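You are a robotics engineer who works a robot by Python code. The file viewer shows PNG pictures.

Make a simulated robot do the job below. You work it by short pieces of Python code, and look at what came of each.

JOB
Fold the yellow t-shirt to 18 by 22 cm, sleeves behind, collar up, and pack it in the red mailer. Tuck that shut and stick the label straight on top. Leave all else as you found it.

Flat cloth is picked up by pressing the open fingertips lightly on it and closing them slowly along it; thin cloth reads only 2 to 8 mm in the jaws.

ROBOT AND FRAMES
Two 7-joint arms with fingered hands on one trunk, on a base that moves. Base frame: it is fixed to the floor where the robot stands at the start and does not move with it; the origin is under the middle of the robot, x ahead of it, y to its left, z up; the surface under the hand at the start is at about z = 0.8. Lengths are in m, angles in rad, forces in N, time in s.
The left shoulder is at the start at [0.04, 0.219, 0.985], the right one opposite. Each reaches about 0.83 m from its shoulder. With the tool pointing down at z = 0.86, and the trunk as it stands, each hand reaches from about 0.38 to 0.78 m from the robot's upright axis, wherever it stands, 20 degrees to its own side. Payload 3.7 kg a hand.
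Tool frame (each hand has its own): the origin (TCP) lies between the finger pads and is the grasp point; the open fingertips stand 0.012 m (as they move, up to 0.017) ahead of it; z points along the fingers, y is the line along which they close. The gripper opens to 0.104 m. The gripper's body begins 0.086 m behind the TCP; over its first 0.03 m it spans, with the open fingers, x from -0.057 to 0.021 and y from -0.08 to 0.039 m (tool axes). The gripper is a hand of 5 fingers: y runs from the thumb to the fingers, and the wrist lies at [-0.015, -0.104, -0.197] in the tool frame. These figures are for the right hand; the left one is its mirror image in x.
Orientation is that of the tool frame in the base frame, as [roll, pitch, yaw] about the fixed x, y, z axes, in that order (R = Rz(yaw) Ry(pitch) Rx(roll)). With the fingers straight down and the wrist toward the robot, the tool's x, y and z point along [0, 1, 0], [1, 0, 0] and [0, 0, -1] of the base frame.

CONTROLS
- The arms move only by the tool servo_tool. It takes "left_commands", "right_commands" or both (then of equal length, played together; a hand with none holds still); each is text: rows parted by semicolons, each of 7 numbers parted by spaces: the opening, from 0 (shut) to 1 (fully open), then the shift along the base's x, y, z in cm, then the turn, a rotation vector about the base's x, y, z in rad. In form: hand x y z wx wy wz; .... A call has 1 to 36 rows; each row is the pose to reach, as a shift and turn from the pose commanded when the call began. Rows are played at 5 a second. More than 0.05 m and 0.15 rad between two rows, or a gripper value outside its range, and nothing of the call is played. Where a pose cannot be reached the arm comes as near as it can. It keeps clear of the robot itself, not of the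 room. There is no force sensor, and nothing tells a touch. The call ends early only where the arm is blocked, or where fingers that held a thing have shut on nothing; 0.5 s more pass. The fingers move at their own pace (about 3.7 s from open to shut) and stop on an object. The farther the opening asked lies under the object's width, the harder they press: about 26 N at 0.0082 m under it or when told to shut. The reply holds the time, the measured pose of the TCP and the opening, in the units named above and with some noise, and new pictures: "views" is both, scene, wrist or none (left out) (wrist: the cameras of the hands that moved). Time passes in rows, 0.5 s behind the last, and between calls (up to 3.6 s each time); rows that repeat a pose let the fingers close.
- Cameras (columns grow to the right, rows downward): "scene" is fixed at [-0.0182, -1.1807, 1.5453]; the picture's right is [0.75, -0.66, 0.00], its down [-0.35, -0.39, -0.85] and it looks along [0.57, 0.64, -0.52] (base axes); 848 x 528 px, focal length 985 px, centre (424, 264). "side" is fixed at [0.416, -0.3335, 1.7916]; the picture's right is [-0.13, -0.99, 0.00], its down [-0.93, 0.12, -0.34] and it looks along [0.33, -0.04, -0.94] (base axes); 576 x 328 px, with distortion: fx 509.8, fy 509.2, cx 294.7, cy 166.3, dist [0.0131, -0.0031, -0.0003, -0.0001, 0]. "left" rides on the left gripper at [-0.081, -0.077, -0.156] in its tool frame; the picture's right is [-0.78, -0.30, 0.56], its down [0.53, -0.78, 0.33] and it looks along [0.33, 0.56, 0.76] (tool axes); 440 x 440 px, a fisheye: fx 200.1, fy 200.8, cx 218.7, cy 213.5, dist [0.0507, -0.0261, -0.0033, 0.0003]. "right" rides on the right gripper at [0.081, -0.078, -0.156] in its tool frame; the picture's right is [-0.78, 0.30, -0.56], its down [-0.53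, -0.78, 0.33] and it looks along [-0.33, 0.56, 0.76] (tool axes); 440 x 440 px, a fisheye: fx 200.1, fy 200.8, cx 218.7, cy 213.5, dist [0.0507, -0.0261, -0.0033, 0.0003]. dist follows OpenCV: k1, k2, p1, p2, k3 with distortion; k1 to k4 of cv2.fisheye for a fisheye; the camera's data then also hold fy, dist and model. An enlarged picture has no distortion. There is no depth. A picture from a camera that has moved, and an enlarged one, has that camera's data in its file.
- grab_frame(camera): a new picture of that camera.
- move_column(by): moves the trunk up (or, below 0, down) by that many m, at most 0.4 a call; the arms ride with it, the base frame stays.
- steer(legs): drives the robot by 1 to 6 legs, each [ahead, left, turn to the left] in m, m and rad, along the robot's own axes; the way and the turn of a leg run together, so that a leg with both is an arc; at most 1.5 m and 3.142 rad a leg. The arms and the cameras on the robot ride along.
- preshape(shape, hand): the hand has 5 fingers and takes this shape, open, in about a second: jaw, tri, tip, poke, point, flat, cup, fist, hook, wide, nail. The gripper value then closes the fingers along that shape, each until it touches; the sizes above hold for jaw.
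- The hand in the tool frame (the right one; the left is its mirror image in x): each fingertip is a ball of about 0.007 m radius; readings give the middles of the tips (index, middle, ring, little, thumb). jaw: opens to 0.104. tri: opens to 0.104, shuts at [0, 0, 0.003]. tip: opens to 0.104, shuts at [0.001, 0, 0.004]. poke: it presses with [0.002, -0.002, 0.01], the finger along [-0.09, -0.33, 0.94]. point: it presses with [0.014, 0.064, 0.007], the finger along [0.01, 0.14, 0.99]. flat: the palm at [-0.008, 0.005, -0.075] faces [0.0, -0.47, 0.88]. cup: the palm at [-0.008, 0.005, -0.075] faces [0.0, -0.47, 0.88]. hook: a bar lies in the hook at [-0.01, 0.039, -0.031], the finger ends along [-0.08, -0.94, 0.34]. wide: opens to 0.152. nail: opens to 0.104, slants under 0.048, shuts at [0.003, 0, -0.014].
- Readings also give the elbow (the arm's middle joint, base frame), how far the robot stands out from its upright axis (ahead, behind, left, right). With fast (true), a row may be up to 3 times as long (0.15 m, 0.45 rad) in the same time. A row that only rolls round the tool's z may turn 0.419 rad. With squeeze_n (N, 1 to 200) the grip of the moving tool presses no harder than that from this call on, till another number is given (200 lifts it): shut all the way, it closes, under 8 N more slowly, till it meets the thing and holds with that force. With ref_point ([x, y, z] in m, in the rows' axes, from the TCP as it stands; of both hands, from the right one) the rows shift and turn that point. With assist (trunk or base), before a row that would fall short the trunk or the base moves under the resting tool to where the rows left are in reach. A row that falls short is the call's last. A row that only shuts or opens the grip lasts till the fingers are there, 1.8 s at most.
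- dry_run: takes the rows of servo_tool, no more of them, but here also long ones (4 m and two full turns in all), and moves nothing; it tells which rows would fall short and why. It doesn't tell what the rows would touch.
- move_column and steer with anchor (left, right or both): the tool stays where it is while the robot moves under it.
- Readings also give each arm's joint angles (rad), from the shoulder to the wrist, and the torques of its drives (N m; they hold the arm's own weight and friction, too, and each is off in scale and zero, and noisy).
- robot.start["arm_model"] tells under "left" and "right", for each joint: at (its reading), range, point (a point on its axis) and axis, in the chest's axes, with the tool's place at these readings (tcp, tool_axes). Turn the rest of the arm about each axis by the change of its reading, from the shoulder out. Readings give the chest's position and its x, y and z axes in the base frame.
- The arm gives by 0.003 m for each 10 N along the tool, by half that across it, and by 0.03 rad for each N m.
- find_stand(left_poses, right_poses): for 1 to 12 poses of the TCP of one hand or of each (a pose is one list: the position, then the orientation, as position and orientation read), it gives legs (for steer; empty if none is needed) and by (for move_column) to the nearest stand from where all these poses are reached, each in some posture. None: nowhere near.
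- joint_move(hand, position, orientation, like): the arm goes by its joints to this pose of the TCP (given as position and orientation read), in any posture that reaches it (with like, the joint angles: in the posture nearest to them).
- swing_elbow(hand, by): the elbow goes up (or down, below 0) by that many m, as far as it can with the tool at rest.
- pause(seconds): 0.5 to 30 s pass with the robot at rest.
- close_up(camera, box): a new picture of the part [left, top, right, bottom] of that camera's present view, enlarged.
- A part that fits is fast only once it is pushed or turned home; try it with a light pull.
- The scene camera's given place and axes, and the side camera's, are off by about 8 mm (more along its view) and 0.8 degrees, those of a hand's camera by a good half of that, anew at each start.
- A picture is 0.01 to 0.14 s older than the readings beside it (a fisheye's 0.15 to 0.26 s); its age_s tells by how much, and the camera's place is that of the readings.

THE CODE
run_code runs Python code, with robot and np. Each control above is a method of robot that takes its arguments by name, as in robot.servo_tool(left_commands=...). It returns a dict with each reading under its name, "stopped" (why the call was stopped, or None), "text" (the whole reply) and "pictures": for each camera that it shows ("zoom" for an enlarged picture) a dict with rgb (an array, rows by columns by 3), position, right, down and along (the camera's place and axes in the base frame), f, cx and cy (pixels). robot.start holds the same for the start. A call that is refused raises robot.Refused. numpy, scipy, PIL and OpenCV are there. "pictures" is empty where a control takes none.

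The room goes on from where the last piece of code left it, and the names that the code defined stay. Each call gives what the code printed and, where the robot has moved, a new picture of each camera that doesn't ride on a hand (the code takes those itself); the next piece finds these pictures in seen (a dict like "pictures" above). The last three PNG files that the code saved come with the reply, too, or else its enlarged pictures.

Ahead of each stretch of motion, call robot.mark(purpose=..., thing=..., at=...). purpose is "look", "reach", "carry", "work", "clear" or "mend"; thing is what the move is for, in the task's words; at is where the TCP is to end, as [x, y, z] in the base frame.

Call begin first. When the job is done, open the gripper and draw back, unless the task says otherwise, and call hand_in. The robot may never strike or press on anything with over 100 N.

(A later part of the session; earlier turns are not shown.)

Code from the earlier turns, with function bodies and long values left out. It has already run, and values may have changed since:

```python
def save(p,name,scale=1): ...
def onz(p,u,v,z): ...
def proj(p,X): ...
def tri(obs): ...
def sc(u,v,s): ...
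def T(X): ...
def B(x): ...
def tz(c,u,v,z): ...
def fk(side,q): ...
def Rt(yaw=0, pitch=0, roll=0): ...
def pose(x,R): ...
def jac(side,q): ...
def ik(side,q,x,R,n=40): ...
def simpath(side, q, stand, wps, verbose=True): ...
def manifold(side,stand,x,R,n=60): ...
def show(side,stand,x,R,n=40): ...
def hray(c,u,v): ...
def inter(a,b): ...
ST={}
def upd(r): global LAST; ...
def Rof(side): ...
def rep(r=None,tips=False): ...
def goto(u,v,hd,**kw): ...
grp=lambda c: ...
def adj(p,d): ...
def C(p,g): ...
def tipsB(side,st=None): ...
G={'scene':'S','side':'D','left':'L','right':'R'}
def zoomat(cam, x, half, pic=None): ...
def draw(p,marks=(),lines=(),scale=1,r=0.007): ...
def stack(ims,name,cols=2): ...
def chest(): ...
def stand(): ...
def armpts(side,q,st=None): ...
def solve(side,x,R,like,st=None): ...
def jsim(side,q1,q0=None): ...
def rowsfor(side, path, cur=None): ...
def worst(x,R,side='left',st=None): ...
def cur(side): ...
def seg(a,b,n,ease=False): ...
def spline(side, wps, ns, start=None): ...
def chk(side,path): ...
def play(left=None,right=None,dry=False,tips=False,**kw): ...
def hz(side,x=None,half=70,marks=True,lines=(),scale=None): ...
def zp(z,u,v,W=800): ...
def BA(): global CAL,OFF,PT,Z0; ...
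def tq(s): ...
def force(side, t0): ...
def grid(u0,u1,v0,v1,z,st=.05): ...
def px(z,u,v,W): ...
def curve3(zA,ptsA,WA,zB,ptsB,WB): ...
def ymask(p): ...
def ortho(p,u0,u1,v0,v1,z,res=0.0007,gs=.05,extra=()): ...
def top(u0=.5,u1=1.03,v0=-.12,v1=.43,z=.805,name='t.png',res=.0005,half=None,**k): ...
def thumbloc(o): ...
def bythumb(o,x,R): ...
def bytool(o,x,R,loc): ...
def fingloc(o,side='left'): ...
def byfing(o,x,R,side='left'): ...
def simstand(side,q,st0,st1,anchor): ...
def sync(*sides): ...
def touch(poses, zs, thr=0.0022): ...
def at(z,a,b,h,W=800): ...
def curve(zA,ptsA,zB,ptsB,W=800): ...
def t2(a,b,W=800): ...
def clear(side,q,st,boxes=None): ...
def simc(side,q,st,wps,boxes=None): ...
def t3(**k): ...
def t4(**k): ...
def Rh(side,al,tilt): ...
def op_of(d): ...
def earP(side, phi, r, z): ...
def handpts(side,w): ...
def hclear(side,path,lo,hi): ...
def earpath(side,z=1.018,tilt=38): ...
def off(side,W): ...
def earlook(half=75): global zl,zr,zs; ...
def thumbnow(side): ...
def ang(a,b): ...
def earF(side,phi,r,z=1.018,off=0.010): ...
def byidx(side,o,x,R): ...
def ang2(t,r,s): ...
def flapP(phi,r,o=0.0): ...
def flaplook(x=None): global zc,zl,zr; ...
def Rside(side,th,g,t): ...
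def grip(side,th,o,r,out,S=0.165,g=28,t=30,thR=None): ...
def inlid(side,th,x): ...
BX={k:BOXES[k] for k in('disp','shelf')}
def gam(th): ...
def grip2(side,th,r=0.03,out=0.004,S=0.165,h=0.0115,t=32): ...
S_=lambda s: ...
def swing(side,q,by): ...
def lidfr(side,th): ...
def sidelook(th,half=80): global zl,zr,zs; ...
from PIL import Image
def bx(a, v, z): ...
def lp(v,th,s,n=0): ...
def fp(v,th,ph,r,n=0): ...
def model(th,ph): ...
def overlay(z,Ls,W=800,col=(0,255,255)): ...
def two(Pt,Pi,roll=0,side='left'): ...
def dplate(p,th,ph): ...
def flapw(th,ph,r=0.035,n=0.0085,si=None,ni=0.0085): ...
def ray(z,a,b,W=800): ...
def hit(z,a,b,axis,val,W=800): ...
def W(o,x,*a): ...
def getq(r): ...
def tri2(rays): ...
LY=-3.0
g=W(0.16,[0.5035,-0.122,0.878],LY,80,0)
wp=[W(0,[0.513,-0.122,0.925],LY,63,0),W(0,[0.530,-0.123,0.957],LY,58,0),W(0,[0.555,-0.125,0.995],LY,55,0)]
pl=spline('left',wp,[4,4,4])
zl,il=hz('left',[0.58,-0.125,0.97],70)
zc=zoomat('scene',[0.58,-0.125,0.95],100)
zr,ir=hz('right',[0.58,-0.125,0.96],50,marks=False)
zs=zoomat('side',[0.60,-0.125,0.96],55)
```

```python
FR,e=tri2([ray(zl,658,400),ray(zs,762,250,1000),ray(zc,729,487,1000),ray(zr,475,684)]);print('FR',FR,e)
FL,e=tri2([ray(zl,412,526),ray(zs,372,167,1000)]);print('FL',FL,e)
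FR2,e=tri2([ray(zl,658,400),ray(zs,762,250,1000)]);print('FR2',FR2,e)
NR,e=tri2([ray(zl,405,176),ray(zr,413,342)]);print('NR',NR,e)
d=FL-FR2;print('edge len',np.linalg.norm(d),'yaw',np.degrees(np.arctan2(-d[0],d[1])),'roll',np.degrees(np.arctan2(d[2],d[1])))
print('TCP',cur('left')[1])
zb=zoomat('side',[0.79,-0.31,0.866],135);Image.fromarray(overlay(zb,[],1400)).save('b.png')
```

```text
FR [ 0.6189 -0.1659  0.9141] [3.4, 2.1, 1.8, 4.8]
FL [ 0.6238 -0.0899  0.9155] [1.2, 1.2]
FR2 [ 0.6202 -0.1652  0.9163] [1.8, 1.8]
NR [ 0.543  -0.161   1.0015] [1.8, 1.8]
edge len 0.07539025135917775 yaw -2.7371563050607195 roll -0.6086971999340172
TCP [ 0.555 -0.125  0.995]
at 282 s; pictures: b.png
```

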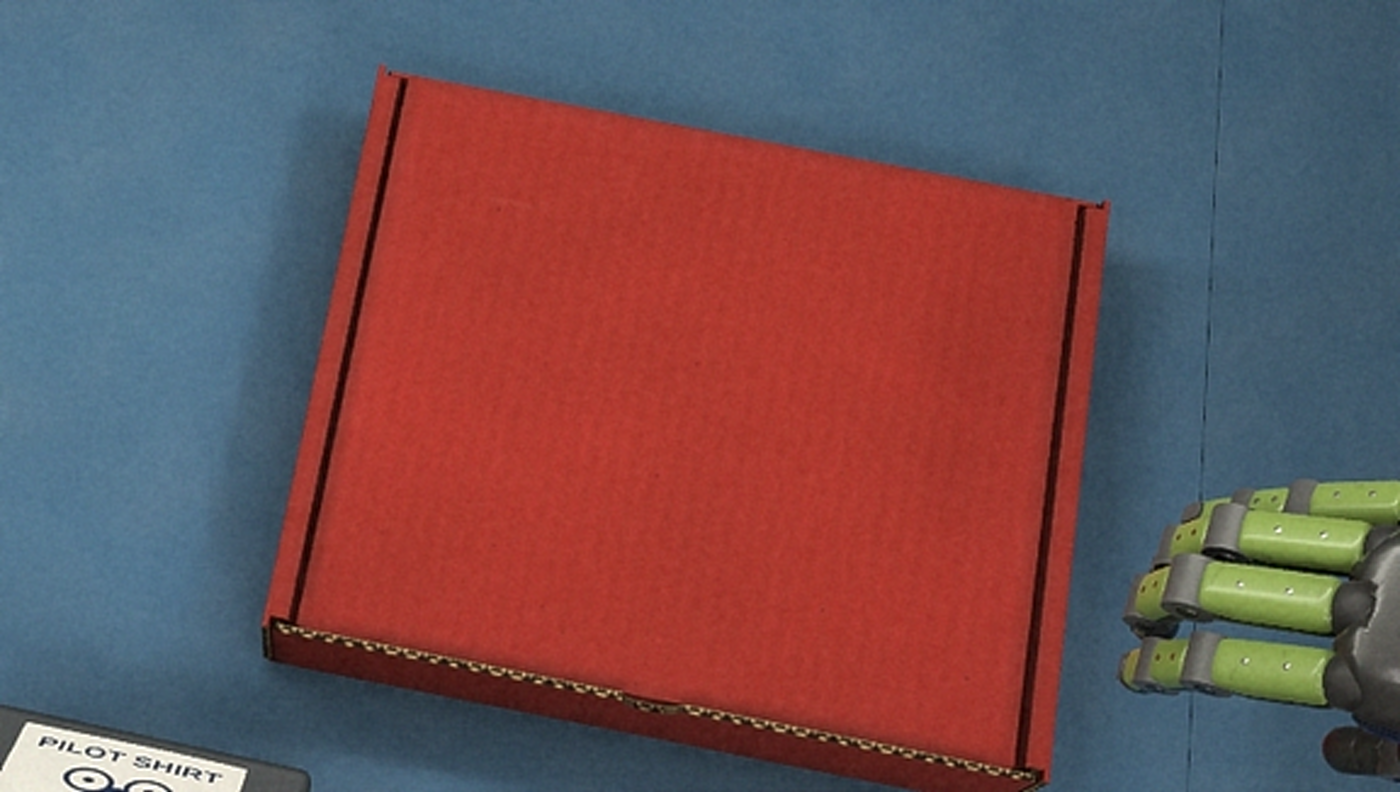

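```python
C={k:hit(zb,a,b,2,z,1400) for k,(a,b,z) in dict(bl=(408,78,.866),br=(1078,206,.866),fl=(298,620,.863),fr=(1016,765,.863)).items()}
for k in C: print(k,np.round(C[k],4))
def yw(a,b): d=b-a; return np.degrees(np.arctan2(d[1],d[0]))
print('yaws',yw(C['fl'],C['bl']),yw(C['fr'],C['br']),yw(C['br'],C['bl'])-90,yw(C['fr'],C['fl'])-90)
ctr=sum(C.values())/4;print('centre',np.round(ctr,4))
print('label far edge yaw (side cam)',yw(hit(zs,762,250,2,0.916,1000),hit(zs,372,167,2,0.9155,1000))-90)
qL=np.array(ST['left_joint angles']);qR=np.array(ST['right_joint angles'])
for st in [(0.20,-0.22,6.2,1.138),(0.17,-0.22,6.2,1.138)]:
    print('STAND',st)
    du=st[0]-0.0864
    simc('left',qL,st,[W(0,[0.555+du,-0.135,0.995],LY,55,0),W(0,[0.775,-0.305,0.975],-1.3,55,0),W(0,[0.765,-0.305,0.93],-1.3,55,0),W(0,[0.75,-0.305,0.895],-1.3,55,0),W(0.15,[0.72,-0.305,0.895],-1.3,55,0)],BX)
    simc('right',qR,st,[W(0.1,[0.683+du,-0.49,0.97],80,20,0),W(0.1,[0.83,-0.33,0.90],85,20,0),W(0.1,[0.825,-0.31,0.875],85,20,0)],BX)
```

```text
bl [ 0.9012 -0.1817  0.866 ]
br [ 0.8899 -0.4421  0.866 ]
fl [ 0.6847 -0.1738  0.863 ]
fr [ 0.6738 -0.4345  0.863 ]
yaws -2.098628170684267 -2.01106254090285 -2.4979771697622795 -2.3814920989996864
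centre [ 0.7874 -0.308   0.8645]
label far edge yaw (side cam) -2.8310166297445534
STAND (0.2, -0.22, 6.2, 1.138)
left [ 0.67 -0.14  1.  ] err 0.000 0.00 elb [0.43 0.18 0.99] maxv 0.18 wr [ 0.45 -0.11  1.02] [ 1.   0.6 -1.5  2.3 -0.5 -1.5  1.4]
left [ 0.78 -0.3   0.98] err 0.000 0.00 elb [0.5  0.   0.99] maxv 0.16 wr [ 0.55 -0.29  1.  ] [ 1.1 -0.  -1.5  1.5 -0.5 -1.4  1.5]
left [ 0.76 -0.3   0.93] err 0.000 0.00 elb [0.48 0.   0.97] maxv 0.00 wr [ 0.54 -0.29  0.96] [ 1.  -0.  -1.6  1.5 -0.6 -1.4  1.6]
      close: {'disp': (0.034, 'fore')}
left [ 0.75 -0.3   0.9 ] err 0.000 0.00 elb [0.47 0.   0.95] maxv 0.00 wr [ 0.53 -0.29  0.92] [ 0.9 -0.  -1.6  1.5 -0.7 -1.4  1.6]
      close: {'disp': (0.007, 'fore'), 'box': (0.047, 'cuff')}
left [ 0.72 -0.3   0.9 ] err 0.000 0.00 elb [0.47 0.01 0.94] maxv 0.01 wr [ 0.5  -0.29  0.92] [ 0.9 -0.  -1.6  1.6 -0.7 -1.5  1.6]
      close: {'disp': (0.004, 'fore')}
right [ 0.8  -0.49  0.97] err 0.000 0.00 elb [ 0.49 -0.64  1.07] maxv -0.64 wr [ 0.78 -0.66  1.12] [ 1.2  0.9 -0.8  0.9  2.  -1.5 -1.3]
right [ 0.83 -0.33  0.9 ] err 0.000 0.00 elb [ 0.54 -0.55  1.04] maxv -0.55 wr [ 0.83 -0.5   1.05] [ 1.2  0.5 -0.9  0.8  1.9 -1.3 -1.3]
right [ 0.82 -0.31  0.88] err 0.000 0.00 elb [ 0.54 -0.54  1.03] maxv -0.54 wr [ 0.83 -0.48  1.02] [ 1.1  0.5 -0.9  0.8  1.9 -1.3 -1.3]
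STAND (0.17, -0.22, 6.2, 1.138)
left [ 0.64 -0.14  1.  ] err 0.000 0.00 elb [0.4  0.18 0.99] maxv 0.18 wr [ 0.42 -0.11  1.02] [ 1.   0.6 -1.5  2.3 -0.5 -1.5  1.4]
left [ 0.78 -0.3   0.98] err 0.000 0.00 elb [ 0.47 -0.    1.  ] maxv 0.16 wr [ 0.55 -0.29  1.  ] [ 1.1 -0.1 -1.5  1.4 -0.5 -1.3  1.5]
left [ 0.76 -0.3   0.93] err 0.000 0.00 elb [ 0.46 -0.    0.98] maxv -0.00 wr [ 0.54 -0.29  0.96] [ 1.  -0.1 -1.5  1.4 -0.6 -1.3  1.6]
      close: {'disp': (0.037, 'fore')}
left [ 0.75 -0.3   0.9 ] err 0.000 0.00 elb [ 0.45 -0.01  0.96] maxv -0.00 wr [ 0.53 -0.29  0.92] [ 1.  -0.1 -1.6  1.4 -0.6 -1.3  1.7]
      close: {'disp': (0.01, 'fore'), 'box': (0.047, 'cuff')}
left [ 0.72 -0.3   0.9 ] err 0.000 0.00 elb [0.44 0.   0.95] maxv 0.00 wr [ 0.5  -0.29  0.92] [ 0.9 -0.  -1.6  1.5 -0.7 -1.4  1.6]
      close: {'disp': (0.008, 'fore')}
right [ 0.77 -0.49  0.97] err 0.000 0.00 elb [ 0.46 -0.64  1.07] maxv -0.64 wr [ 0.75 -0.66  1.12] [ 1.2  0.9 -0.8  0.9  2.  -1.5 -1.3]
right [ 0.83 -0.33  0.9 ] err 0.000 0.00 elb [ 0.54 -0.49  1.07] maxv -0.49 wr [ 0.83 -0.5   1.05] [ 1.3  0.3 -0.9  0.3  1.9 -1.4 -1.5]
right [ 0.82 -0.31  0.88] err 0.000 0.00 elb [ 0.53 -0.49  1.06] maxv -0.49 wr [ 0.83 -0.48  1.02] [ 1.2  0.3 -0.9  0.4  1.9 -1.4 -1.5]
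at 282 s; pictures: none, as the robot has not moved
```

```python
BX['disp']=([0.515,-0.185,0.8],[0.64,-0.062,0.877])
st=(0.215,-0.215,6.2,1.138);du=st[0]-0.0864
PY=-2.5
simc('left',qL,st,[W(0,[0.555+du,-0.13,0.995],LY,55,0),W(0,[0.78,-0.304,0.965],PY,55,0),W(0,[0.78,-0.304,0.944],PY,55,0),W(0,[0.76,-0.303,0.92],PY,49,0),W(0,[0.752,-0.303,0.898],PY,44,0),W(0.17,[0.715,-0.30,0.90],PY,40,0),W(0.17,[0.705,-0.24,0.91],-18,28,0),W(0.17,[0.715,-0.2,0.878],-30,20,0)],BX)
simc('right',qR,st,[W(0.6,[0.683+du,-0.485,0.97],80,20,0),W(0.12,[0.84,-0.33,0.92],88,3,0),W(0.12,[0.833,-0.308,0.875],88,0,0),W(0.12,[0.743,-0.305,0.875],88,0,0)],BX)
```

```text
left [ 0.68 -0.13  1.  ] err 0.000 0.00 elb [0.45 0.19 0.99] maxv 0.19 wr [ 0.46 -0.1   1.02] [ 1.   0.6 -1.5  2.3 -0.5 -1.5  1.4]
left [ 0.78 -0.3   0.96] err 0.000 0.00 elb [0.51 0.01 0.98] maxv 0.16 wr [ 0.56 -0.28  0.99] [ 1.1 -0.  -1.5  1.6 -0.5 -1.4  1.5]
left [ 0.78 -0.3   0.94] err 0.000 0.00 elb [0.5  0.01 0.97] maxv 0.01 wr [ 0.56 -0.28  0.97] [ 1.  -0.  -1.5  1.5 -0.6 -1.4  1.6]
      close: {'disp': (0.048, 'fore')}
left [ 0.76 -0.3   0.92] err 0.000 0.00 elb [0.5  0.01 0.97] maxv 0.01 wr [ 0.54 -0.28  0.97] [ 1.  -0.  -1.5  1.6 -0.5 -1.4  1.5]
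      close: {'disp': (0.042, 'fore')}
left [ 0.75 -0.3   0.9 ] err 0.000 0.00 elb [0.49 0.01 0.96] maxv 0.01 wr [ 0.54 -0.28  0.97] [ 1.  -0.  -1.5  1.6 -0.4 -1.4  1.5]
      close: {'disp': (0.038, 'fore')}
left [ 0.72 -0.3   0.9 ] err 0.000 0.00 elb [0.49 0.02 0.95] maxv 0.02 wr [ 0.51 -0.28  0.98] [ 0.9 -0.  -1.5  1.7 -0.4 -1.5  1.4]
      close: {'disp': (0.039, 'fore')}
left [ 0.7  -0.24  0.91] err 0.000 0.00 elb [0.49 0.12 0.99] maxv 0.12 wr [ 0.53 -0.17  1.04] [ 1.   0.3 -1.4  2.   0.1 -1.3  1.2]
left [ 0.72 -0.2   0.88] err 0.000 0.00 elb [0.47 0.17 1.01] maxv 0.17 wr [ 0.58 -0.1   1.03] [ 1.1  0.5 -1.4  1.9  0.4 -1.   1. ]
right [ 0.81 -0.48  0.97] err 0.000 0.00 elb [ 0.51 -0.63  1.07] maxv -0.63 wr [ 0.8  -0.65  1.12] [ 1.2  0.9 -0.8  0.9  2.  -1.5 -1.3]
right [ 0.84 -0.33  0.92] err 0.000 0.00 elb [ 0.57 -0.53  1.08] maxv -0.53 wr [ 0.85 -0.45  1.11] [ 1.3  0.5 -1.   0.8  1.7 -1.4 -1.2]
right [ 0.83 -0.31  0.88] err 0.000 0.00 elb [ 0.57 -0.52  1.06] maxv -0.52 wr [ 0.84 -0.41  1.07] [ 1.3  0.5 -1.1  0.9  1.7 -1.4 -1.1]
right [ 0.74 -0.3   0.88] err 0.000 0.00 elb [ 0.53 -0.59  1.04] maxv -0.54 wr [ 0.75 -0.41  1.07] [ 1.1  0.7 -1.1  1.5  1.7 -1.3 -0.8]
at 282 s; pictures: none, as the robot has not moved
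```

```python
r=goto(0.215,-0.212,6.2); rep(r); sync()
cL=cur('left');cR=cur('right')
pl=spline('left',[W(0,[0.745,-0.235,0.99],PY,55,0),W(0,[0.78,-0.304,0.958],PY,55,0)],[7,7])
pr=spline('right',[W(0.12,[0.84,-0.42,0.935],88,6,0)],[14])
chk('left',pl);chk('right',pr)
if not r['stopped'] and abs(stand()[0]-0.215)<0.012:
    play(left=pl,right=pr)
    zl,il=hz('left',[0.81,-0.304,0.91],80)
    zr,ir=hz('right',[0.81,-0.304,0.91],80,marks=False)
    Image.fromarray(np.hstack([overlay(zl,[]),overlay(zr,[])])).save('a.png')
    zb=zoomat('side',[0.79,-0.31,0.866],135);Image.fromarray(overlay(zb,[],1400)).save('b.png')
```

```text
leg [0.12753498395455423, -0.016467602008336316, 0.0007217455485726831]
t 283.7 base [ 0.2109 -0.2073] hd 6.1 chest z 1.1386 out [0.63, 0.36, 0.44, 0.55]
  left [ 0.682  -0.1283  0.9953] op 0.0025 elb [0.446 0.192 0.995] q [ 1.02  0.58 -1.51  2.32 -0.54 -1.52  1.44]
  right [ 0.8099 -0.4822  0.9704] op 0.0647 elb [ 0.504 -0.63   1.07 ] q [ 1.19  0.85 -0.78  0.91  2.03 -1.54 -1.3 ]
t 287.0 base [ 0.2108 -0.2074] hd 6.1 chest z 1.1383 out [0.67, 0.36, 0.27, 0.46]
  left [ 0.7799 -0.3045  0.9575] op 0.0025 elb [0.504 0.011 0.982] q [ 1.05 -0.03 -1.52  1.55 -0.56 -1.4   1.53]
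  right [ 0.8397 -0.4205  0.9349] op 0.0165 elb [ 0.556 -0.558  1.087] q [ 1.34  0.59 -0.94  0.7   1.8  -1.58 -1.36]
   left err mm [-0.1 -0.5 -0.5] rot [ 0.001  0.    -0.002]
   right err mm [-0.3 -0.5 -0.1] rot [-0.    -0.001 -0.002]
Traceback (most recent call last):
  File "code176", line 9, in <module>
    zl,il=hz('left',[0.81,-0.304,0.91],80)
          ~~^^^^^^^^^^^^^^^^^^^^^^^^^^^^^^
  File "code24", line 7, in hz
    z=zoomat(side,T(ST[side+'_position'])+[0,0,-.01] if x is None else x,half,base)
  File "code12", line 12, in zoomat
    c=proj(C(base,G[cam]),B(x));H,W=base['rgb'].shape[:2];hh=half*H/W
           ~^^^^^^^^^^^^^
TypeError: 'dict' object is not callable
at 287 s; pictures: scene, side
```

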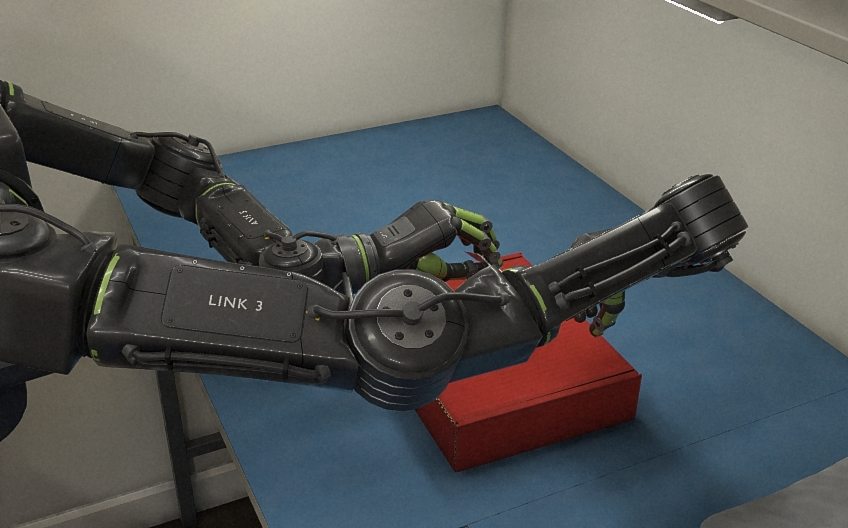

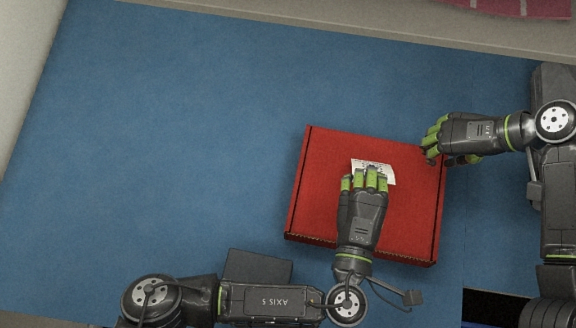

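```python
LIDC=C
print(G)
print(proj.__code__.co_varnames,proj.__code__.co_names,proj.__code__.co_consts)
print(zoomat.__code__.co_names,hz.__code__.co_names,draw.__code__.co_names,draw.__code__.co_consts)
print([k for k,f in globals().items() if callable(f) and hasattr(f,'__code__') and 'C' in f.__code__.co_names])
pic=robot.grab_frame(camera='left')['pictures']['left'];print({k:(v if k!='rgb' else v.shape) for k,v in pic.items()})
```

```text
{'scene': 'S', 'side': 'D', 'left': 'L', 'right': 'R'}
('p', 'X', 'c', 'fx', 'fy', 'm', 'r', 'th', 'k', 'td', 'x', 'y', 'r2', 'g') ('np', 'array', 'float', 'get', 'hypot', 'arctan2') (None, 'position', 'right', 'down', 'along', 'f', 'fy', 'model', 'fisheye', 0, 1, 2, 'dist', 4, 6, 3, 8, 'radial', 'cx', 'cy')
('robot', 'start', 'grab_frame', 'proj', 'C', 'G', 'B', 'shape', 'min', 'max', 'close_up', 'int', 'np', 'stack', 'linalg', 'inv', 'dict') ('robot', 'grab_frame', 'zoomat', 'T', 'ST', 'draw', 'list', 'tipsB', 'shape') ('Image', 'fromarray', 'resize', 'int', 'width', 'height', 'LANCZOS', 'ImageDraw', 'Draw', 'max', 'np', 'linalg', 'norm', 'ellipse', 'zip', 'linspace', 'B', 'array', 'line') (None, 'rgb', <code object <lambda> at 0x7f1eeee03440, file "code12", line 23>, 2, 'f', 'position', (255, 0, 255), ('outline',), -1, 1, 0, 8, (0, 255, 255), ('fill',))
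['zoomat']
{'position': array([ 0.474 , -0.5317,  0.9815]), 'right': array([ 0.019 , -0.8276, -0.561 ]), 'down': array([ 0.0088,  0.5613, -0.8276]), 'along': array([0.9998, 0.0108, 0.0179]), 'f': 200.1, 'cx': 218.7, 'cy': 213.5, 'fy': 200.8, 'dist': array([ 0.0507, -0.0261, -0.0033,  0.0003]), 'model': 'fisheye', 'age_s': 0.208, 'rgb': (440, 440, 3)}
at 287 s; pictures: none, as the robot has not moved
```

```python
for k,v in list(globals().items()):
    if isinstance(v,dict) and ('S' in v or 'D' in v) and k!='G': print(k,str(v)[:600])
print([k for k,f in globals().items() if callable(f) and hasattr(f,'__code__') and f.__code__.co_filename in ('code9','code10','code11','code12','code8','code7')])
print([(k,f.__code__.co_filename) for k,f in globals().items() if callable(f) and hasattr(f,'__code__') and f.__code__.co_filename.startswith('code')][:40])
for k in ('position','right','down','along'):
    print(k,np.round(zb[k],4),np.round(robot.start['pictures']['side'][k],4))
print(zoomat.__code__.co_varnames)
```

```text
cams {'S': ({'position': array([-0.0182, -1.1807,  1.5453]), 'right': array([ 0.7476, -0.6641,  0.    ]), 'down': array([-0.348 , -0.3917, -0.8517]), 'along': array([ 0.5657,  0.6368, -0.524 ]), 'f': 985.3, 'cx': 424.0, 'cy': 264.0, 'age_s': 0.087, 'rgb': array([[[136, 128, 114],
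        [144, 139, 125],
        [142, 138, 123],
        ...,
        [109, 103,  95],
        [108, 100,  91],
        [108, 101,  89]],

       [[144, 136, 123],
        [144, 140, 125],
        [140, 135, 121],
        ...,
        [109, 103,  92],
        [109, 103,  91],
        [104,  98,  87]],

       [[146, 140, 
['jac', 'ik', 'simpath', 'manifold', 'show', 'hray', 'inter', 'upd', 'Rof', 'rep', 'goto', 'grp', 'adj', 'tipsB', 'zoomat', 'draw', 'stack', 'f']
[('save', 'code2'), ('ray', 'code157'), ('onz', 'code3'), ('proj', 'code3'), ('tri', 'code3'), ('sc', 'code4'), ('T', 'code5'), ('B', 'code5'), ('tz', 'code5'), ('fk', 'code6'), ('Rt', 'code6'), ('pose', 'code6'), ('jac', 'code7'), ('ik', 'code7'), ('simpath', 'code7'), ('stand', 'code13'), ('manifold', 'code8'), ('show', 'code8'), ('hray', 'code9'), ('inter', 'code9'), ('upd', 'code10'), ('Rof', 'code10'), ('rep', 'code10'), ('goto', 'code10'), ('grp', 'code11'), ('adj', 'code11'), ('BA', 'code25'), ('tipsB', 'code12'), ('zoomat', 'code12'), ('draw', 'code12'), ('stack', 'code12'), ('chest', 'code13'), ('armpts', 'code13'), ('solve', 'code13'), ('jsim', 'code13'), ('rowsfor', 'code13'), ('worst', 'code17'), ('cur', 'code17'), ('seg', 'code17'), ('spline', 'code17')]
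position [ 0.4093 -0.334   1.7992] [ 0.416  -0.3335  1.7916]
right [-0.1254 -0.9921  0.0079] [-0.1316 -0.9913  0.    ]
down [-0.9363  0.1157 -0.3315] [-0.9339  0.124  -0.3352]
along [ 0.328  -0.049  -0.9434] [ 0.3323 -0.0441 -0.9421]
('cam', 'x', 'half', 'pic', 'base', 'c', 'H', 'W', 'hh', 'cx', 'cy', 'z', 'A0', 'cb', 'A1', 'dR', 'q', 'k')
at 287 s; pictures: none, as the robot has not moved
```

```python
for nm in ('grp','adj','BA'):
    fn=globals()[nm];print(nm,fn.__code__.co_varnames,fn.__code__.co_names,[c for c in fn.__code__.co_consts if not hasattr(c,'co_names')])
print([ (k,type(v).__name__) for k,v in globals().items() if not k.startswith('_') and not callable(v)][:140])
import dis,io
s=io.StringIO();dis.dis(adj,file=s);print(' '.join(l.split(None,1)[-1].strip()[-45:] for l in s.getvalue().splitlines() if '(' in l)[:2500])
```

```text
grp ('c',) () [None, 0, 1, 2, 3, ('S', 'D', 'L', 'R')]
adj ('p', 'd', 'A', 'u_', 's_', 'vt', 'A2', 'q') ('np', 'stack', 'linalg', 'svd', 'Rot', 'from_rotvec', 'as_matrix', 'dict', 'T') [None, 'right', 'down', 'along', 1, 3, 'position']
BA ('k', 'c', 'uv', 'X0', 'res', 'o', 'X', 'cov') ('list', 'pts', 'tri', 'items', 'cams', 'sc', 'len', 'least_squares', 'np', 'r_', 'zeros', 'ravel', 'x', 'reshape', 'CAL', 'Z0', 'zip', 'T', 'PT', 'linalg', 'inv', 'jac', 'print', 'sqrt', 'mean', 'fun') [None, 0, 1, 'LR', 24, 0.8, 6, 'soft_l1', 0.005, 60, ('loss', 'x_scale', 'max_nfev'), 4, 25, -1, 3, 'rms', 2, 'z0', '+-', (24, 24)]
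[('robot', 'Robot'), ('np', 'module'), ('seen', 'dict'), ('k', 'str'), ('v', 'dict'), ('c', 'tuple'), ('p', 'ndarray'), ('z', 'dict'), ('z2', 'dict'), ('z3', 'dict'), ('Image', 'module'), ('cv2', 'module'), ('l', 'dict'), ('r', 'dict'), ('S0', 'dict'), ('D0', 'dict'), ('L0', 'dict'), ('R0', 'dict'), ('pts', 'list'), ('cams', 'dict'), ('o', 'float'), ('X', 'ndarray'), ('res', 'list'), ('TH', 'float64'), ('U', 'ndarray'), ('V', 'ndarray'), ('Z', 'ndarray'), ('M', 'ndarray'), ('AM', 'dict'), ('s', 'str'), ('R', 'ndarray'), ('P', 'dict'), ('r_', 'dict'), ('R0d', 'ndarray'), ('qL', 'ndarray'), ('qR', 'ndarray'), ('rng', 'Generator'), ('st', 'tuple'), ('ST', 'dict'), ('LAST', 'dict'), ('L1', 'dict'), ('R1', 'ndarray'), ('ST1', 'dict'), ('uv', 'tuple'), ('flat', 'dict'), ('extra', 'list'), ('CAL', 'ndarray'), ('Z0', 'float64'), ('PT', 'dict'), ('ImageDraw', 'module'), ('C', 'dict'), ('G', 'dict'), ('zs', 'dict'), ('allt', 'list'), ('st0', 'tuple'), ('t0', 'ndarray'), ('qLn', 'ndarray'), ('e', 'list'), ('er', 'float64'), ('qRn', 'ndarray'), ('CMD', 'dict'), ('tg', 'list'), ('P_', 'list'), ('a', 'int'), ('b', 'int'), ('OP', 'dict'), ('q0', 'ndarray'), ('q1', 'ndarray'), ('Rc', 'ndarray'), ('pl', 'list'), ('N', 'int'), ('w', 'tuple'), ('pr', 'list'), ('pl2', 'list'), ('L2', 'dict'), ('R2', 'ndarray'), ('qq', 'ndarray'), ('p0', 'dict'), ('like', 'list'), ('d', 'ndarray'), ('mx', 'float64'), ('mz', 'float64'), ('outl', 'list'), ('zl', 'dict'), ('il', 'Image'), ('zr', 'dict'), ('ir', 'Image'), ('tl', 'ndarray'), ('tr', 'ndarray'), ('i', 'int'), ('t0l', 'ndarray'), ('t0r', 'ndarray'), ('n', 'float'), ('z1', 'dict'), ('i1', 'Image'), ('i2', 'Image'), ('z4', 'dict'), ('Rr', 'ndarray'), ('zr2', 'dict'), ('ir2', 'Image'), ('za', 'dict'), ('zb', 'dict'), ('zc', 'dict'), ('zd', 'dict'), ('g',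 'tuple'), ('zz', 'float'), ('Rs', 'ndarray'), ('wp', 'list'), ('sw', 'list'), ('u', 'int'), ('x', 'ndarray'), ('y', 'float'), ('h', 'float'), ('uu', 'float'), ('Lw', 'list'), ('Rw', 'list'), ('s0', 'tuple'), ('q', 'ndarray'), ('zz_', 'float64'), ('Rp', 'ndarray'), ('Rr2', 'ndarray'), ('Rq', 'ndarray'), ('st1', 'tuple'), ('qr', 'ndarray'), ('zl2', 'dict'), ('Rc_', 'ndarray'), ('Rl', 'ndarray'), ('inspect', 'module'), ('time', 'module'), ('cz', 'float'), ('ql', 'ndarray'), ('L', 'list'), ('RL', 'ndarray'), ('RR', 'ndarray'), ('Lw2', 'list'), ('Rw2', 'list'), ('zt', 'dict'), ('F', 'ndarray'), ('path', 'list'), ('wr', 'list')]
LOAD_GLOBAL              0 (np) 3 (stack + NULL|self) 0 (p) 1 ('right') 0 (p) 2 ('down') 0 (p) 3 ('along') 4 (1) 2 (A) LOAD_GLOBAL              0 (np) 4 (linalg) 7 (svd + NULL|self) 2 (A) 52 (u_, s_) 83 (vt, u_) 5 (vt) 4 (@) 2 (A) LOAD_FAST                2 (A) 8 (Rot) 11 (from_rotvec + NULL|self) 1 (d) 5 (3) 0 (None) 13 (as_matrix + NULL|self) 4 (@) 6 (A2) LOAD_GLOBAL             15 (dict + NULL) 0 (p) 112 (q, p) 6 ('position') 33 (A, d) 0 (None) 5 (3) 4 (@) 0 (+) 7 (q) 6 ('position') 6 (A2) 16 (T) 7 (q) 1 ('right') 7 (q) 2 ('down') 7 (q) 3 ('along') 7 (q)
at 287 s; pictures: none, as the robot has not moved
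```

```python
print(CAL.shape)
def C(p,c): return adj(p,CAL[grp(c)])
tst=C(robot.start['pictures']['side'],'D');print(np.round(tst['position'],4),np.round(zb['position'],4))
zl,il=hz('left',[0.81,-0.304,0.91],80)
zr,ir=hz('right',[0.81,-0.304,0.91],80,marks=False)
Image.fromarray(np.hstack([overlay(zl,[]),overlay(zr,[])])).save('a.png')
zb=zoomat('side',[0.79,-0.31,0.866],135);Image.fromarray(overlay(zb,[],1400)).save('b.png')
```

```text
(4, 6)
[ 0.4093 -0.334   1.7992] [ 0.4093 -0.334   1.7992]
at 287 s; pictures: a.png, b.png
```

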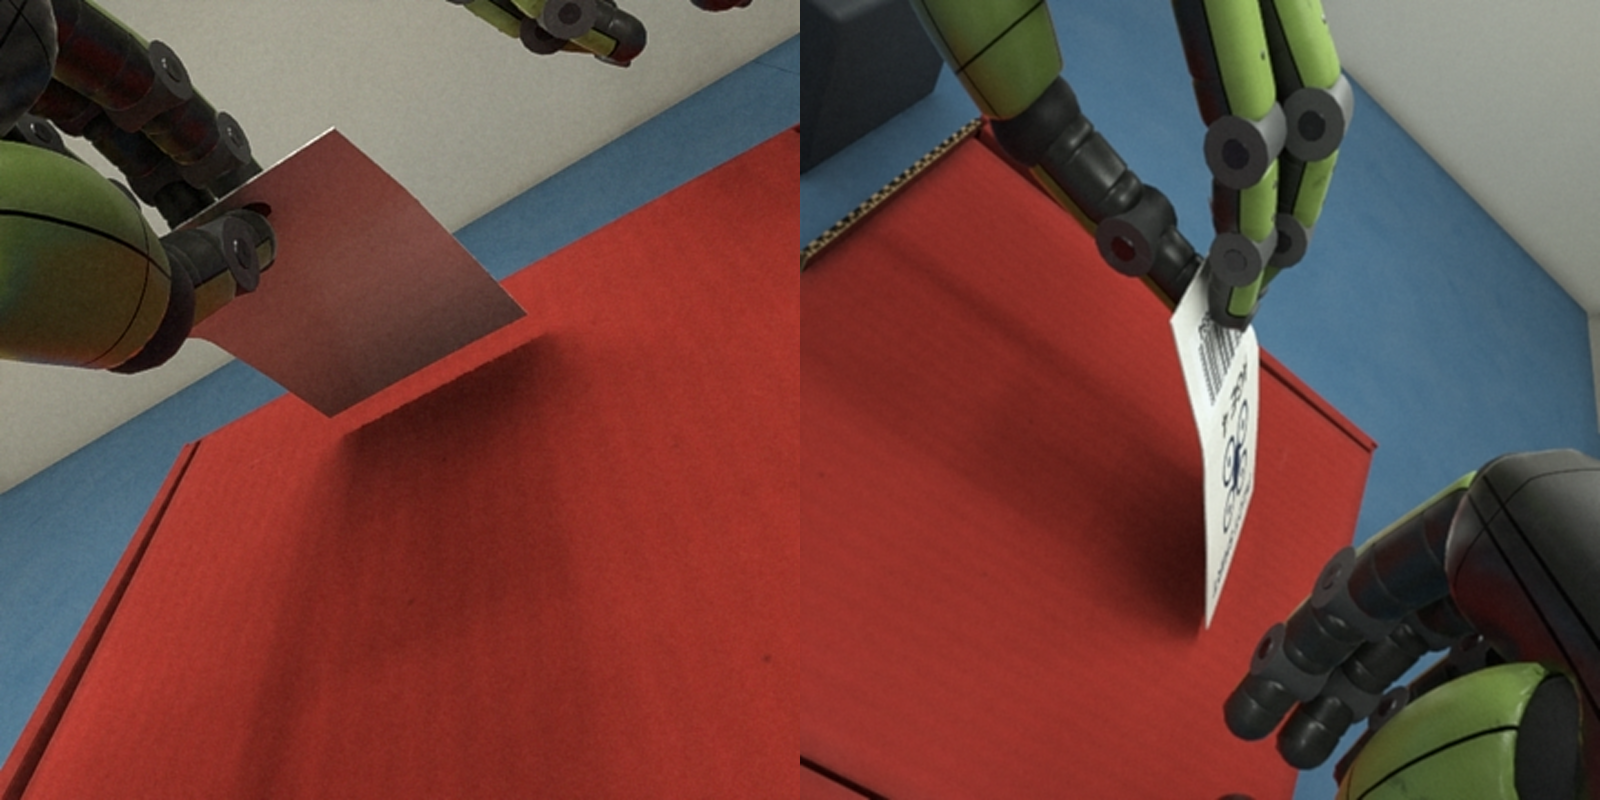

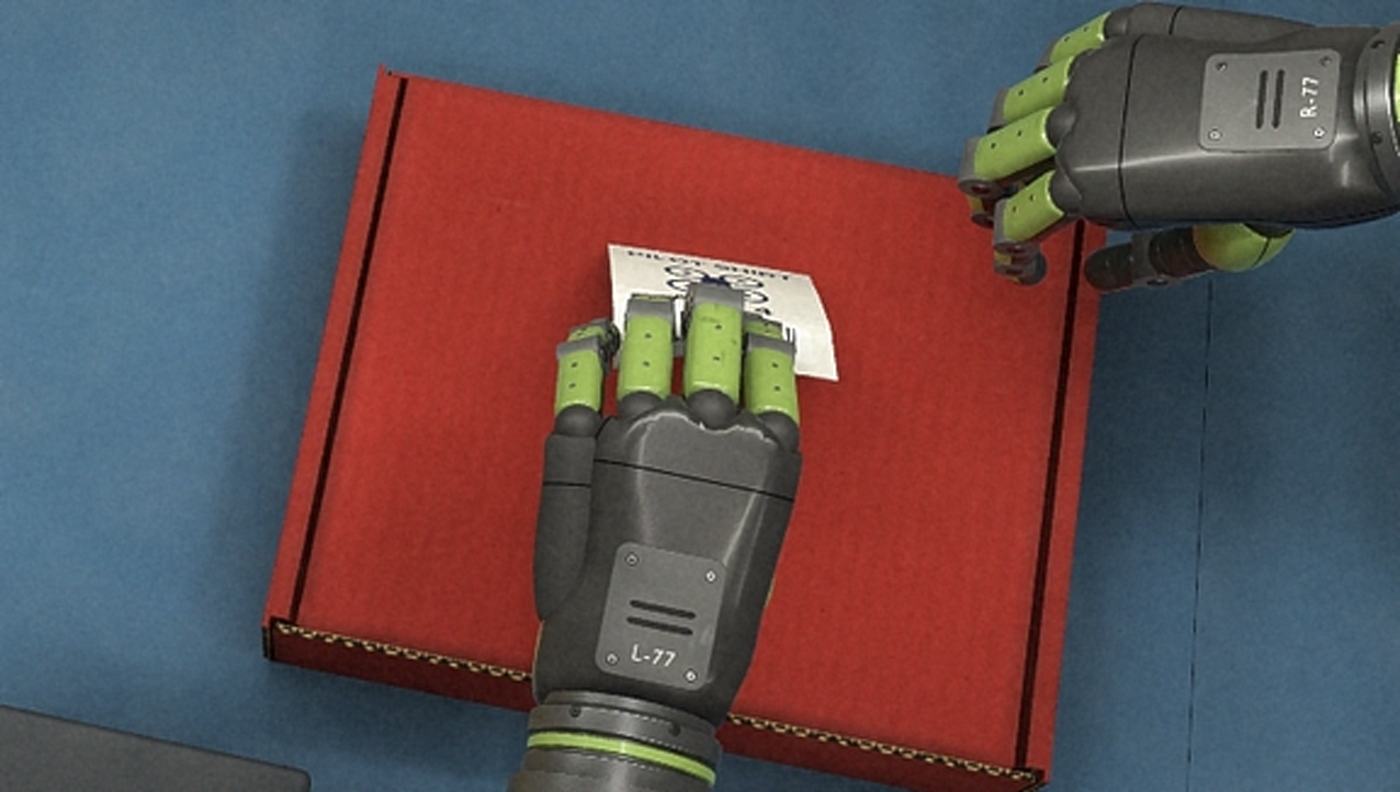

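```python
FR,e=tri2([ray(zl,527,314),ray(zb,810,276,1400)]);print('FR',FR,e,tri2([ray(zl,527,314),ray(zb,810,276,1400),ray(zr,408,631)]))
FL,e=tri2([ray(zl,331,418),ray(zb,608,244,1400)]);print('FL',FL,e)
NR,e=tri2([ray(zl,334,127),ray(zb,838,380,1400)]);print('NR',NR,e)
d=FL-FR;print('len',np.linalg.norm(d),'yaw',np.degrees(np.arctan2(-d[0],d[1])),'roll',np.degrees(np.arctan2(d[2],d[1])))
print('right edge yaw',yw(NR,FR))
z6=zoomat('side',[0.83,-0.31,0.88],48);Image.fromarray(overlay(z6,[],1400)).save('b.png')
```

```text
FR [ 0.8396 -0.3409  0.8797] [0.8, 0.8] (array([ 0.8411, -0.3416,  0.8775]), [2.1, 0.6, 1.7])
FL [ 0.8412 -0.2661  0.8779] [0.3, 0.3]
NR [ 0.7715 -0.3409  0.9652] [0.9, 0.9]
len 0.07483876001110652 yaw -1.2253913023740624 roll -1.3785093928426262
right edge yaw 0.0
at 287 s; pictures: b.png
```

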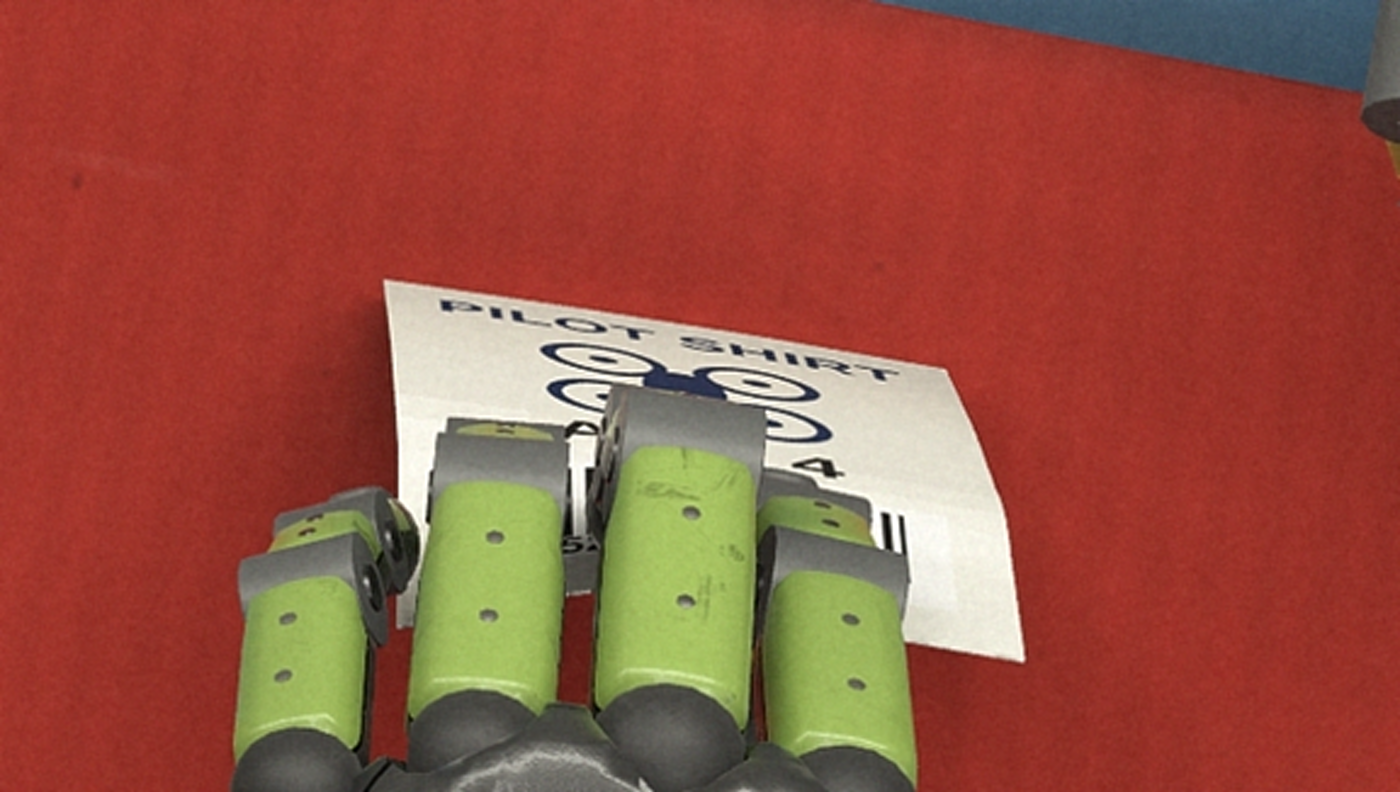

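```python
PY=-3.4
def vv(u): return -0.3095+(0.784-u)*np.tan(np.radians(2.25))
wp=[W(0,[0.784,vv(0.784),0.950],PY,55,0),W(0,[0.780,vv(0.780),0.941],PY,54.5,0),W(0,[0.7705,vv(0.7705),0.932],PY,53,0),W(0,[0.7605,vv(0.7605),0.919],PY,50,0),W(0,[0.7545,vv(0.7545),0.907],PY,47,0),W(0,[0.751,vv(0.751),0.895],PY,45,0)]
pl=spline('left',wp,[3,2,2,2,2,3])
chk('left',pl)
play(left=pl,tips=True)
zl,il=hz('left',[0.80,-0.304,0.875],80)
zr,ir=hz('right',[0.80,-0.304,0.875],80,marks=False)
Image.fromarray(np.hstack([overlay(zl,[]),overlay(zr,[])])).save('a.png')
zb=zoomat('side',[0.79,-0.31,0.866],135);Image.fromarray(overlay(zb,[],1400)).save('b.png')
```

```text
t 290.2 base [ 0.2108 -0.2074] hd 6.1 chest z 1.1393 out [0.67, 0.36, 0.27, 0.46]
  left [ 0.7507 -0.3083  0.895 ] op 0.0022 elb [0.488 0.011 0.959] q [ 0.96 -0.03 -1.53  1.57 -0.47 -1.41  1.5 ]
     tips [[-0.0044, 0.0071, 0.0041], [0.0116, 0.0081, 0.0033], [0.0271, 0.0035, -0.0008], [0.042, 0.0054, -0.0117], [-0.001, -0.0032, 0.0008]] tq [12.25, -1.24, 7.57, 3.73, -1.23, 0.19, -0.08]
  right [ 0.8403 -0.4196  0.9349] op 0.0104 elb [ 0.556 -0.558  1.088] q [ 1.34  0.59 -0.94  0.7   1.8  -1.58 -1.36]
     tips [[0.0064, 0.0135, 0.0041], [-0.0115, 0.0125, 0.0036], [-0.0274, 0.0129, -0.0002], [-0.0423, 0.0149, -0.0116], [-0.0002, -0.0143, 0.0023]] tq [21.27, 2.48, 3.09, 1.72, 0.69, 0.22, -0.02]
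   left err mm [-0.3 -0.1  0. ] rot [-0.    -0.005 -0.004]
at 290 s; pictures: scene, side, a.png, b.png
```

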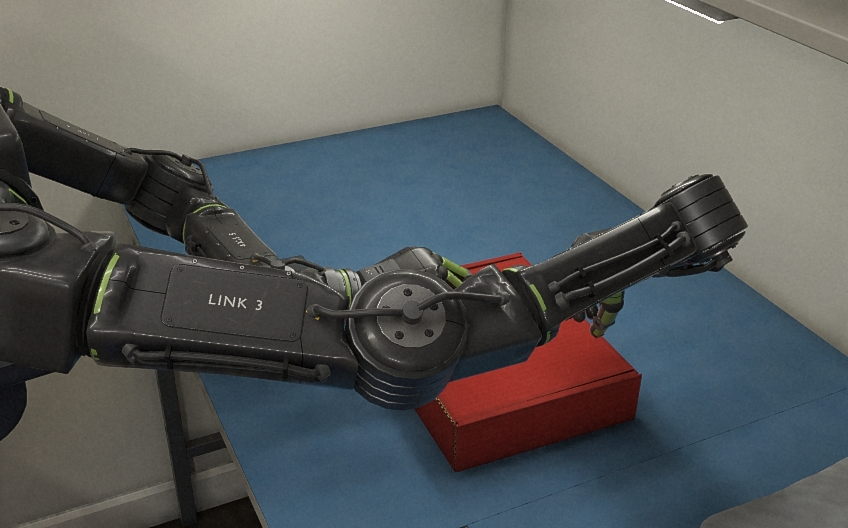

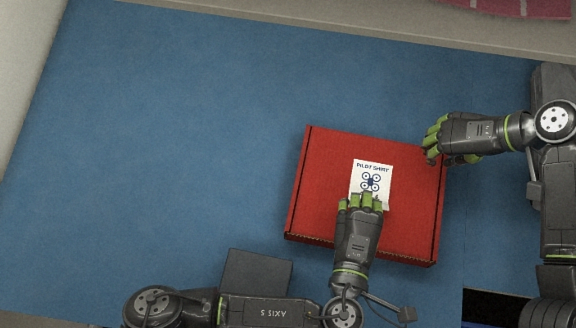

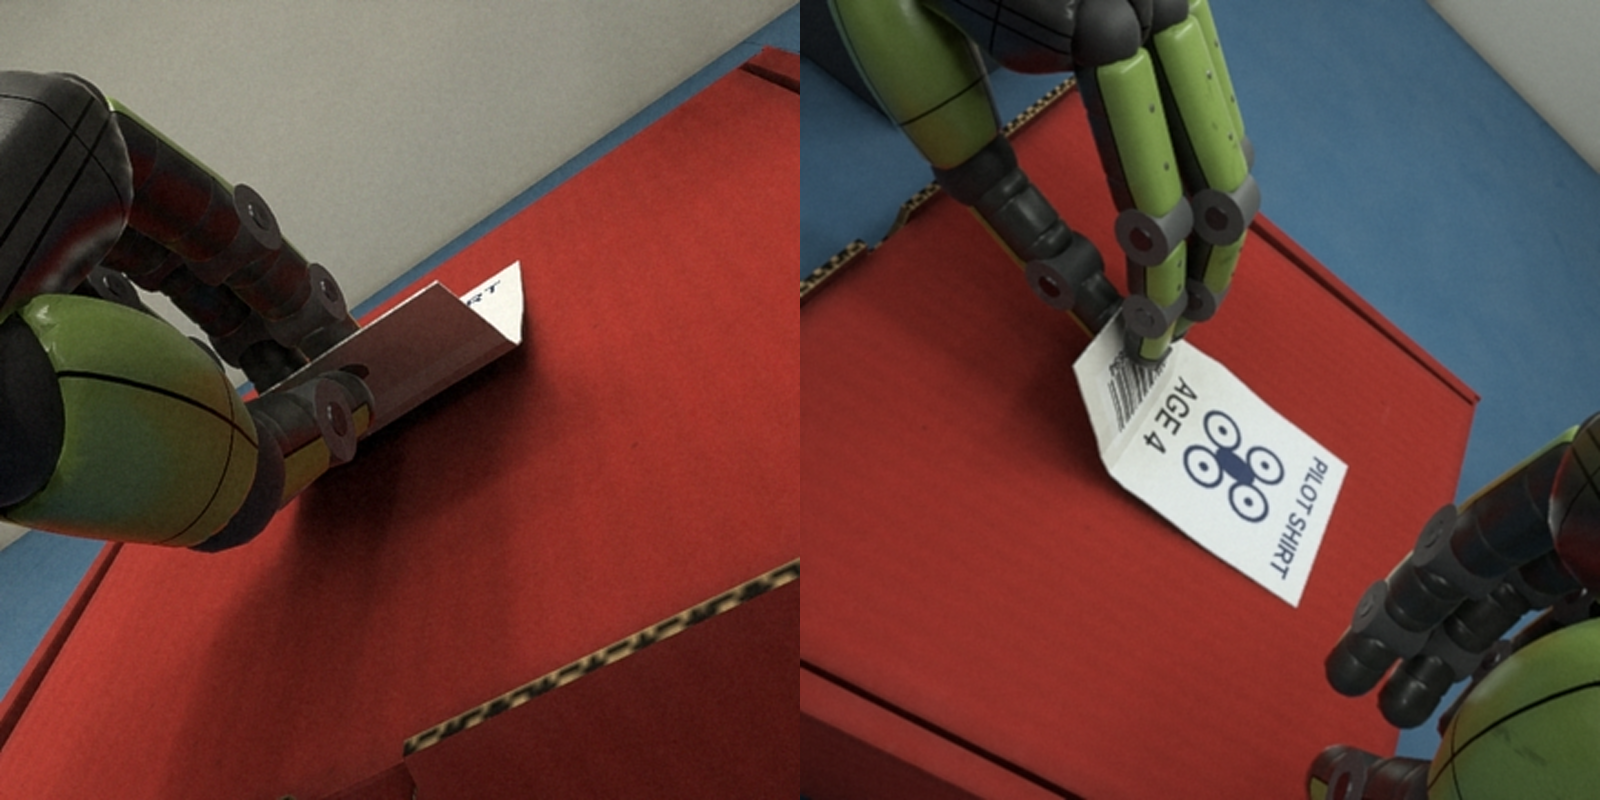

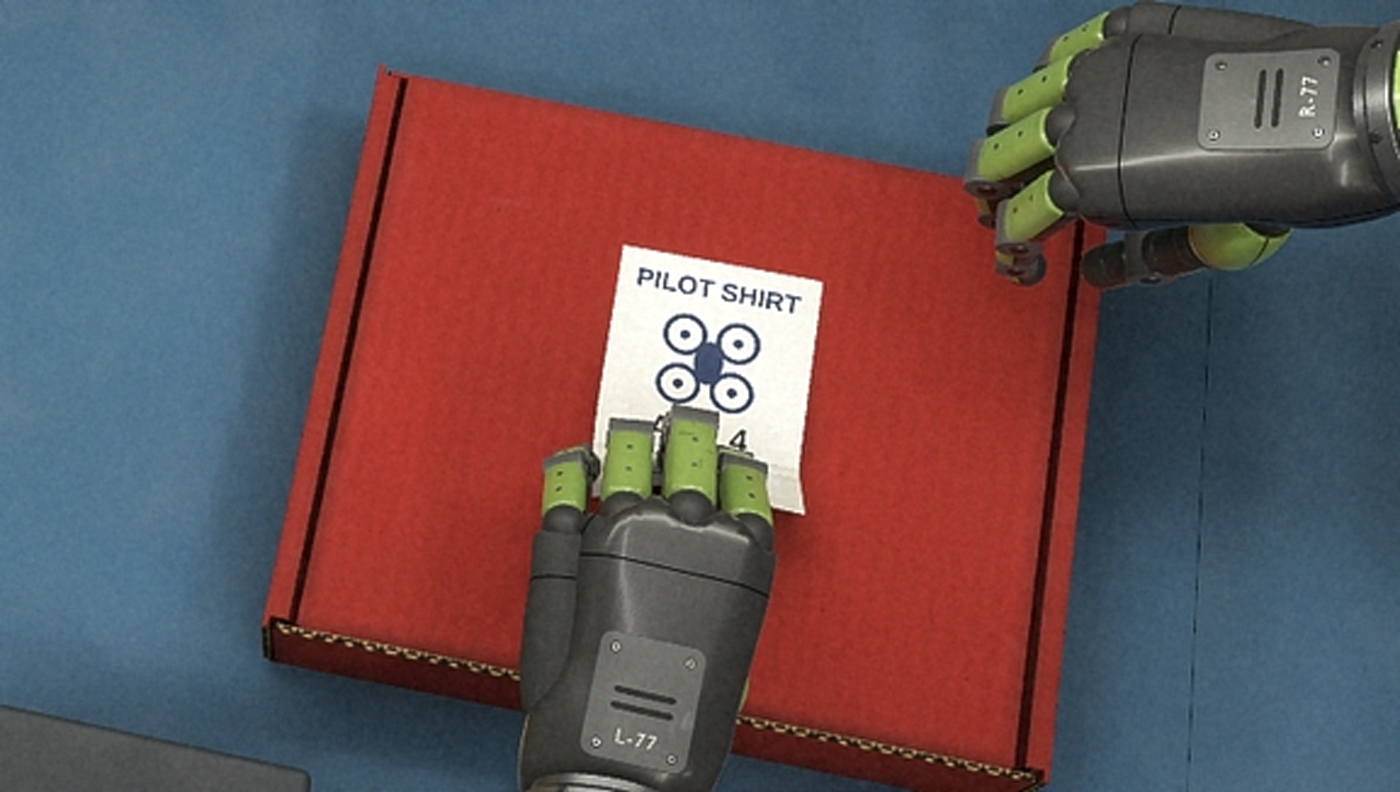

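```python
z6=zoomat('side',[0.81,-0.31,0.87],48);Image.fromarray(overlay(z6,[],1400)).save('b.png')
a1=hit(zb,623,245,2,0.866,1400);a2=hit(zb,823,282,2,0.866,1400);a3=hit(zb,598,405,2,0.866,1400);a4=hit(zb,806,430,2,0.866,1400)
print(np.round(a1,4),np.round(a2,4),'far edge',yw(a2,a1)-90,'left',yw(a3,a1),'right',yw(a4,a2))
print('right cam FR,FL at z .866',np.round(hit(zr,497,606,2,0.866),4),np.round(hit(zr,548,465,2,0.866),4))
print('tri FR',tri2([ray(zr,497,606),ray(zb,823,282,1400)]),'FL',tri2([ray(zr,548,465),ray(zb,623,245,1400)]))
print('tri FR (left cam)',tri2([ray(zl,519,261),ray(zb,823,282,1400)]))
```

```text
[ 0.8461 -0.2724  0.866 ] [ 0.8435 -0.3487  0.866 ] far edge -1.966098353652498 left -1.3894060766862666 right -0.6716256385357718
right cam FR,FL at z .866 [ 0.8432 -0.3455  0.866 ] [ 0.8452 -0.2694  0.866 ]
tri FR (array([ 0.842 , -0.3482,  0.8695]), [0.1, 0.1]) FL (array([ 0.8446, -0.2722,  0.8685]), [0.4, 0.4])
tri FR (left cam) (array([ 0.8424, -0.3472,  0.8678]), [1.3, 1.3])
at 290 s; pictures: b.png
```

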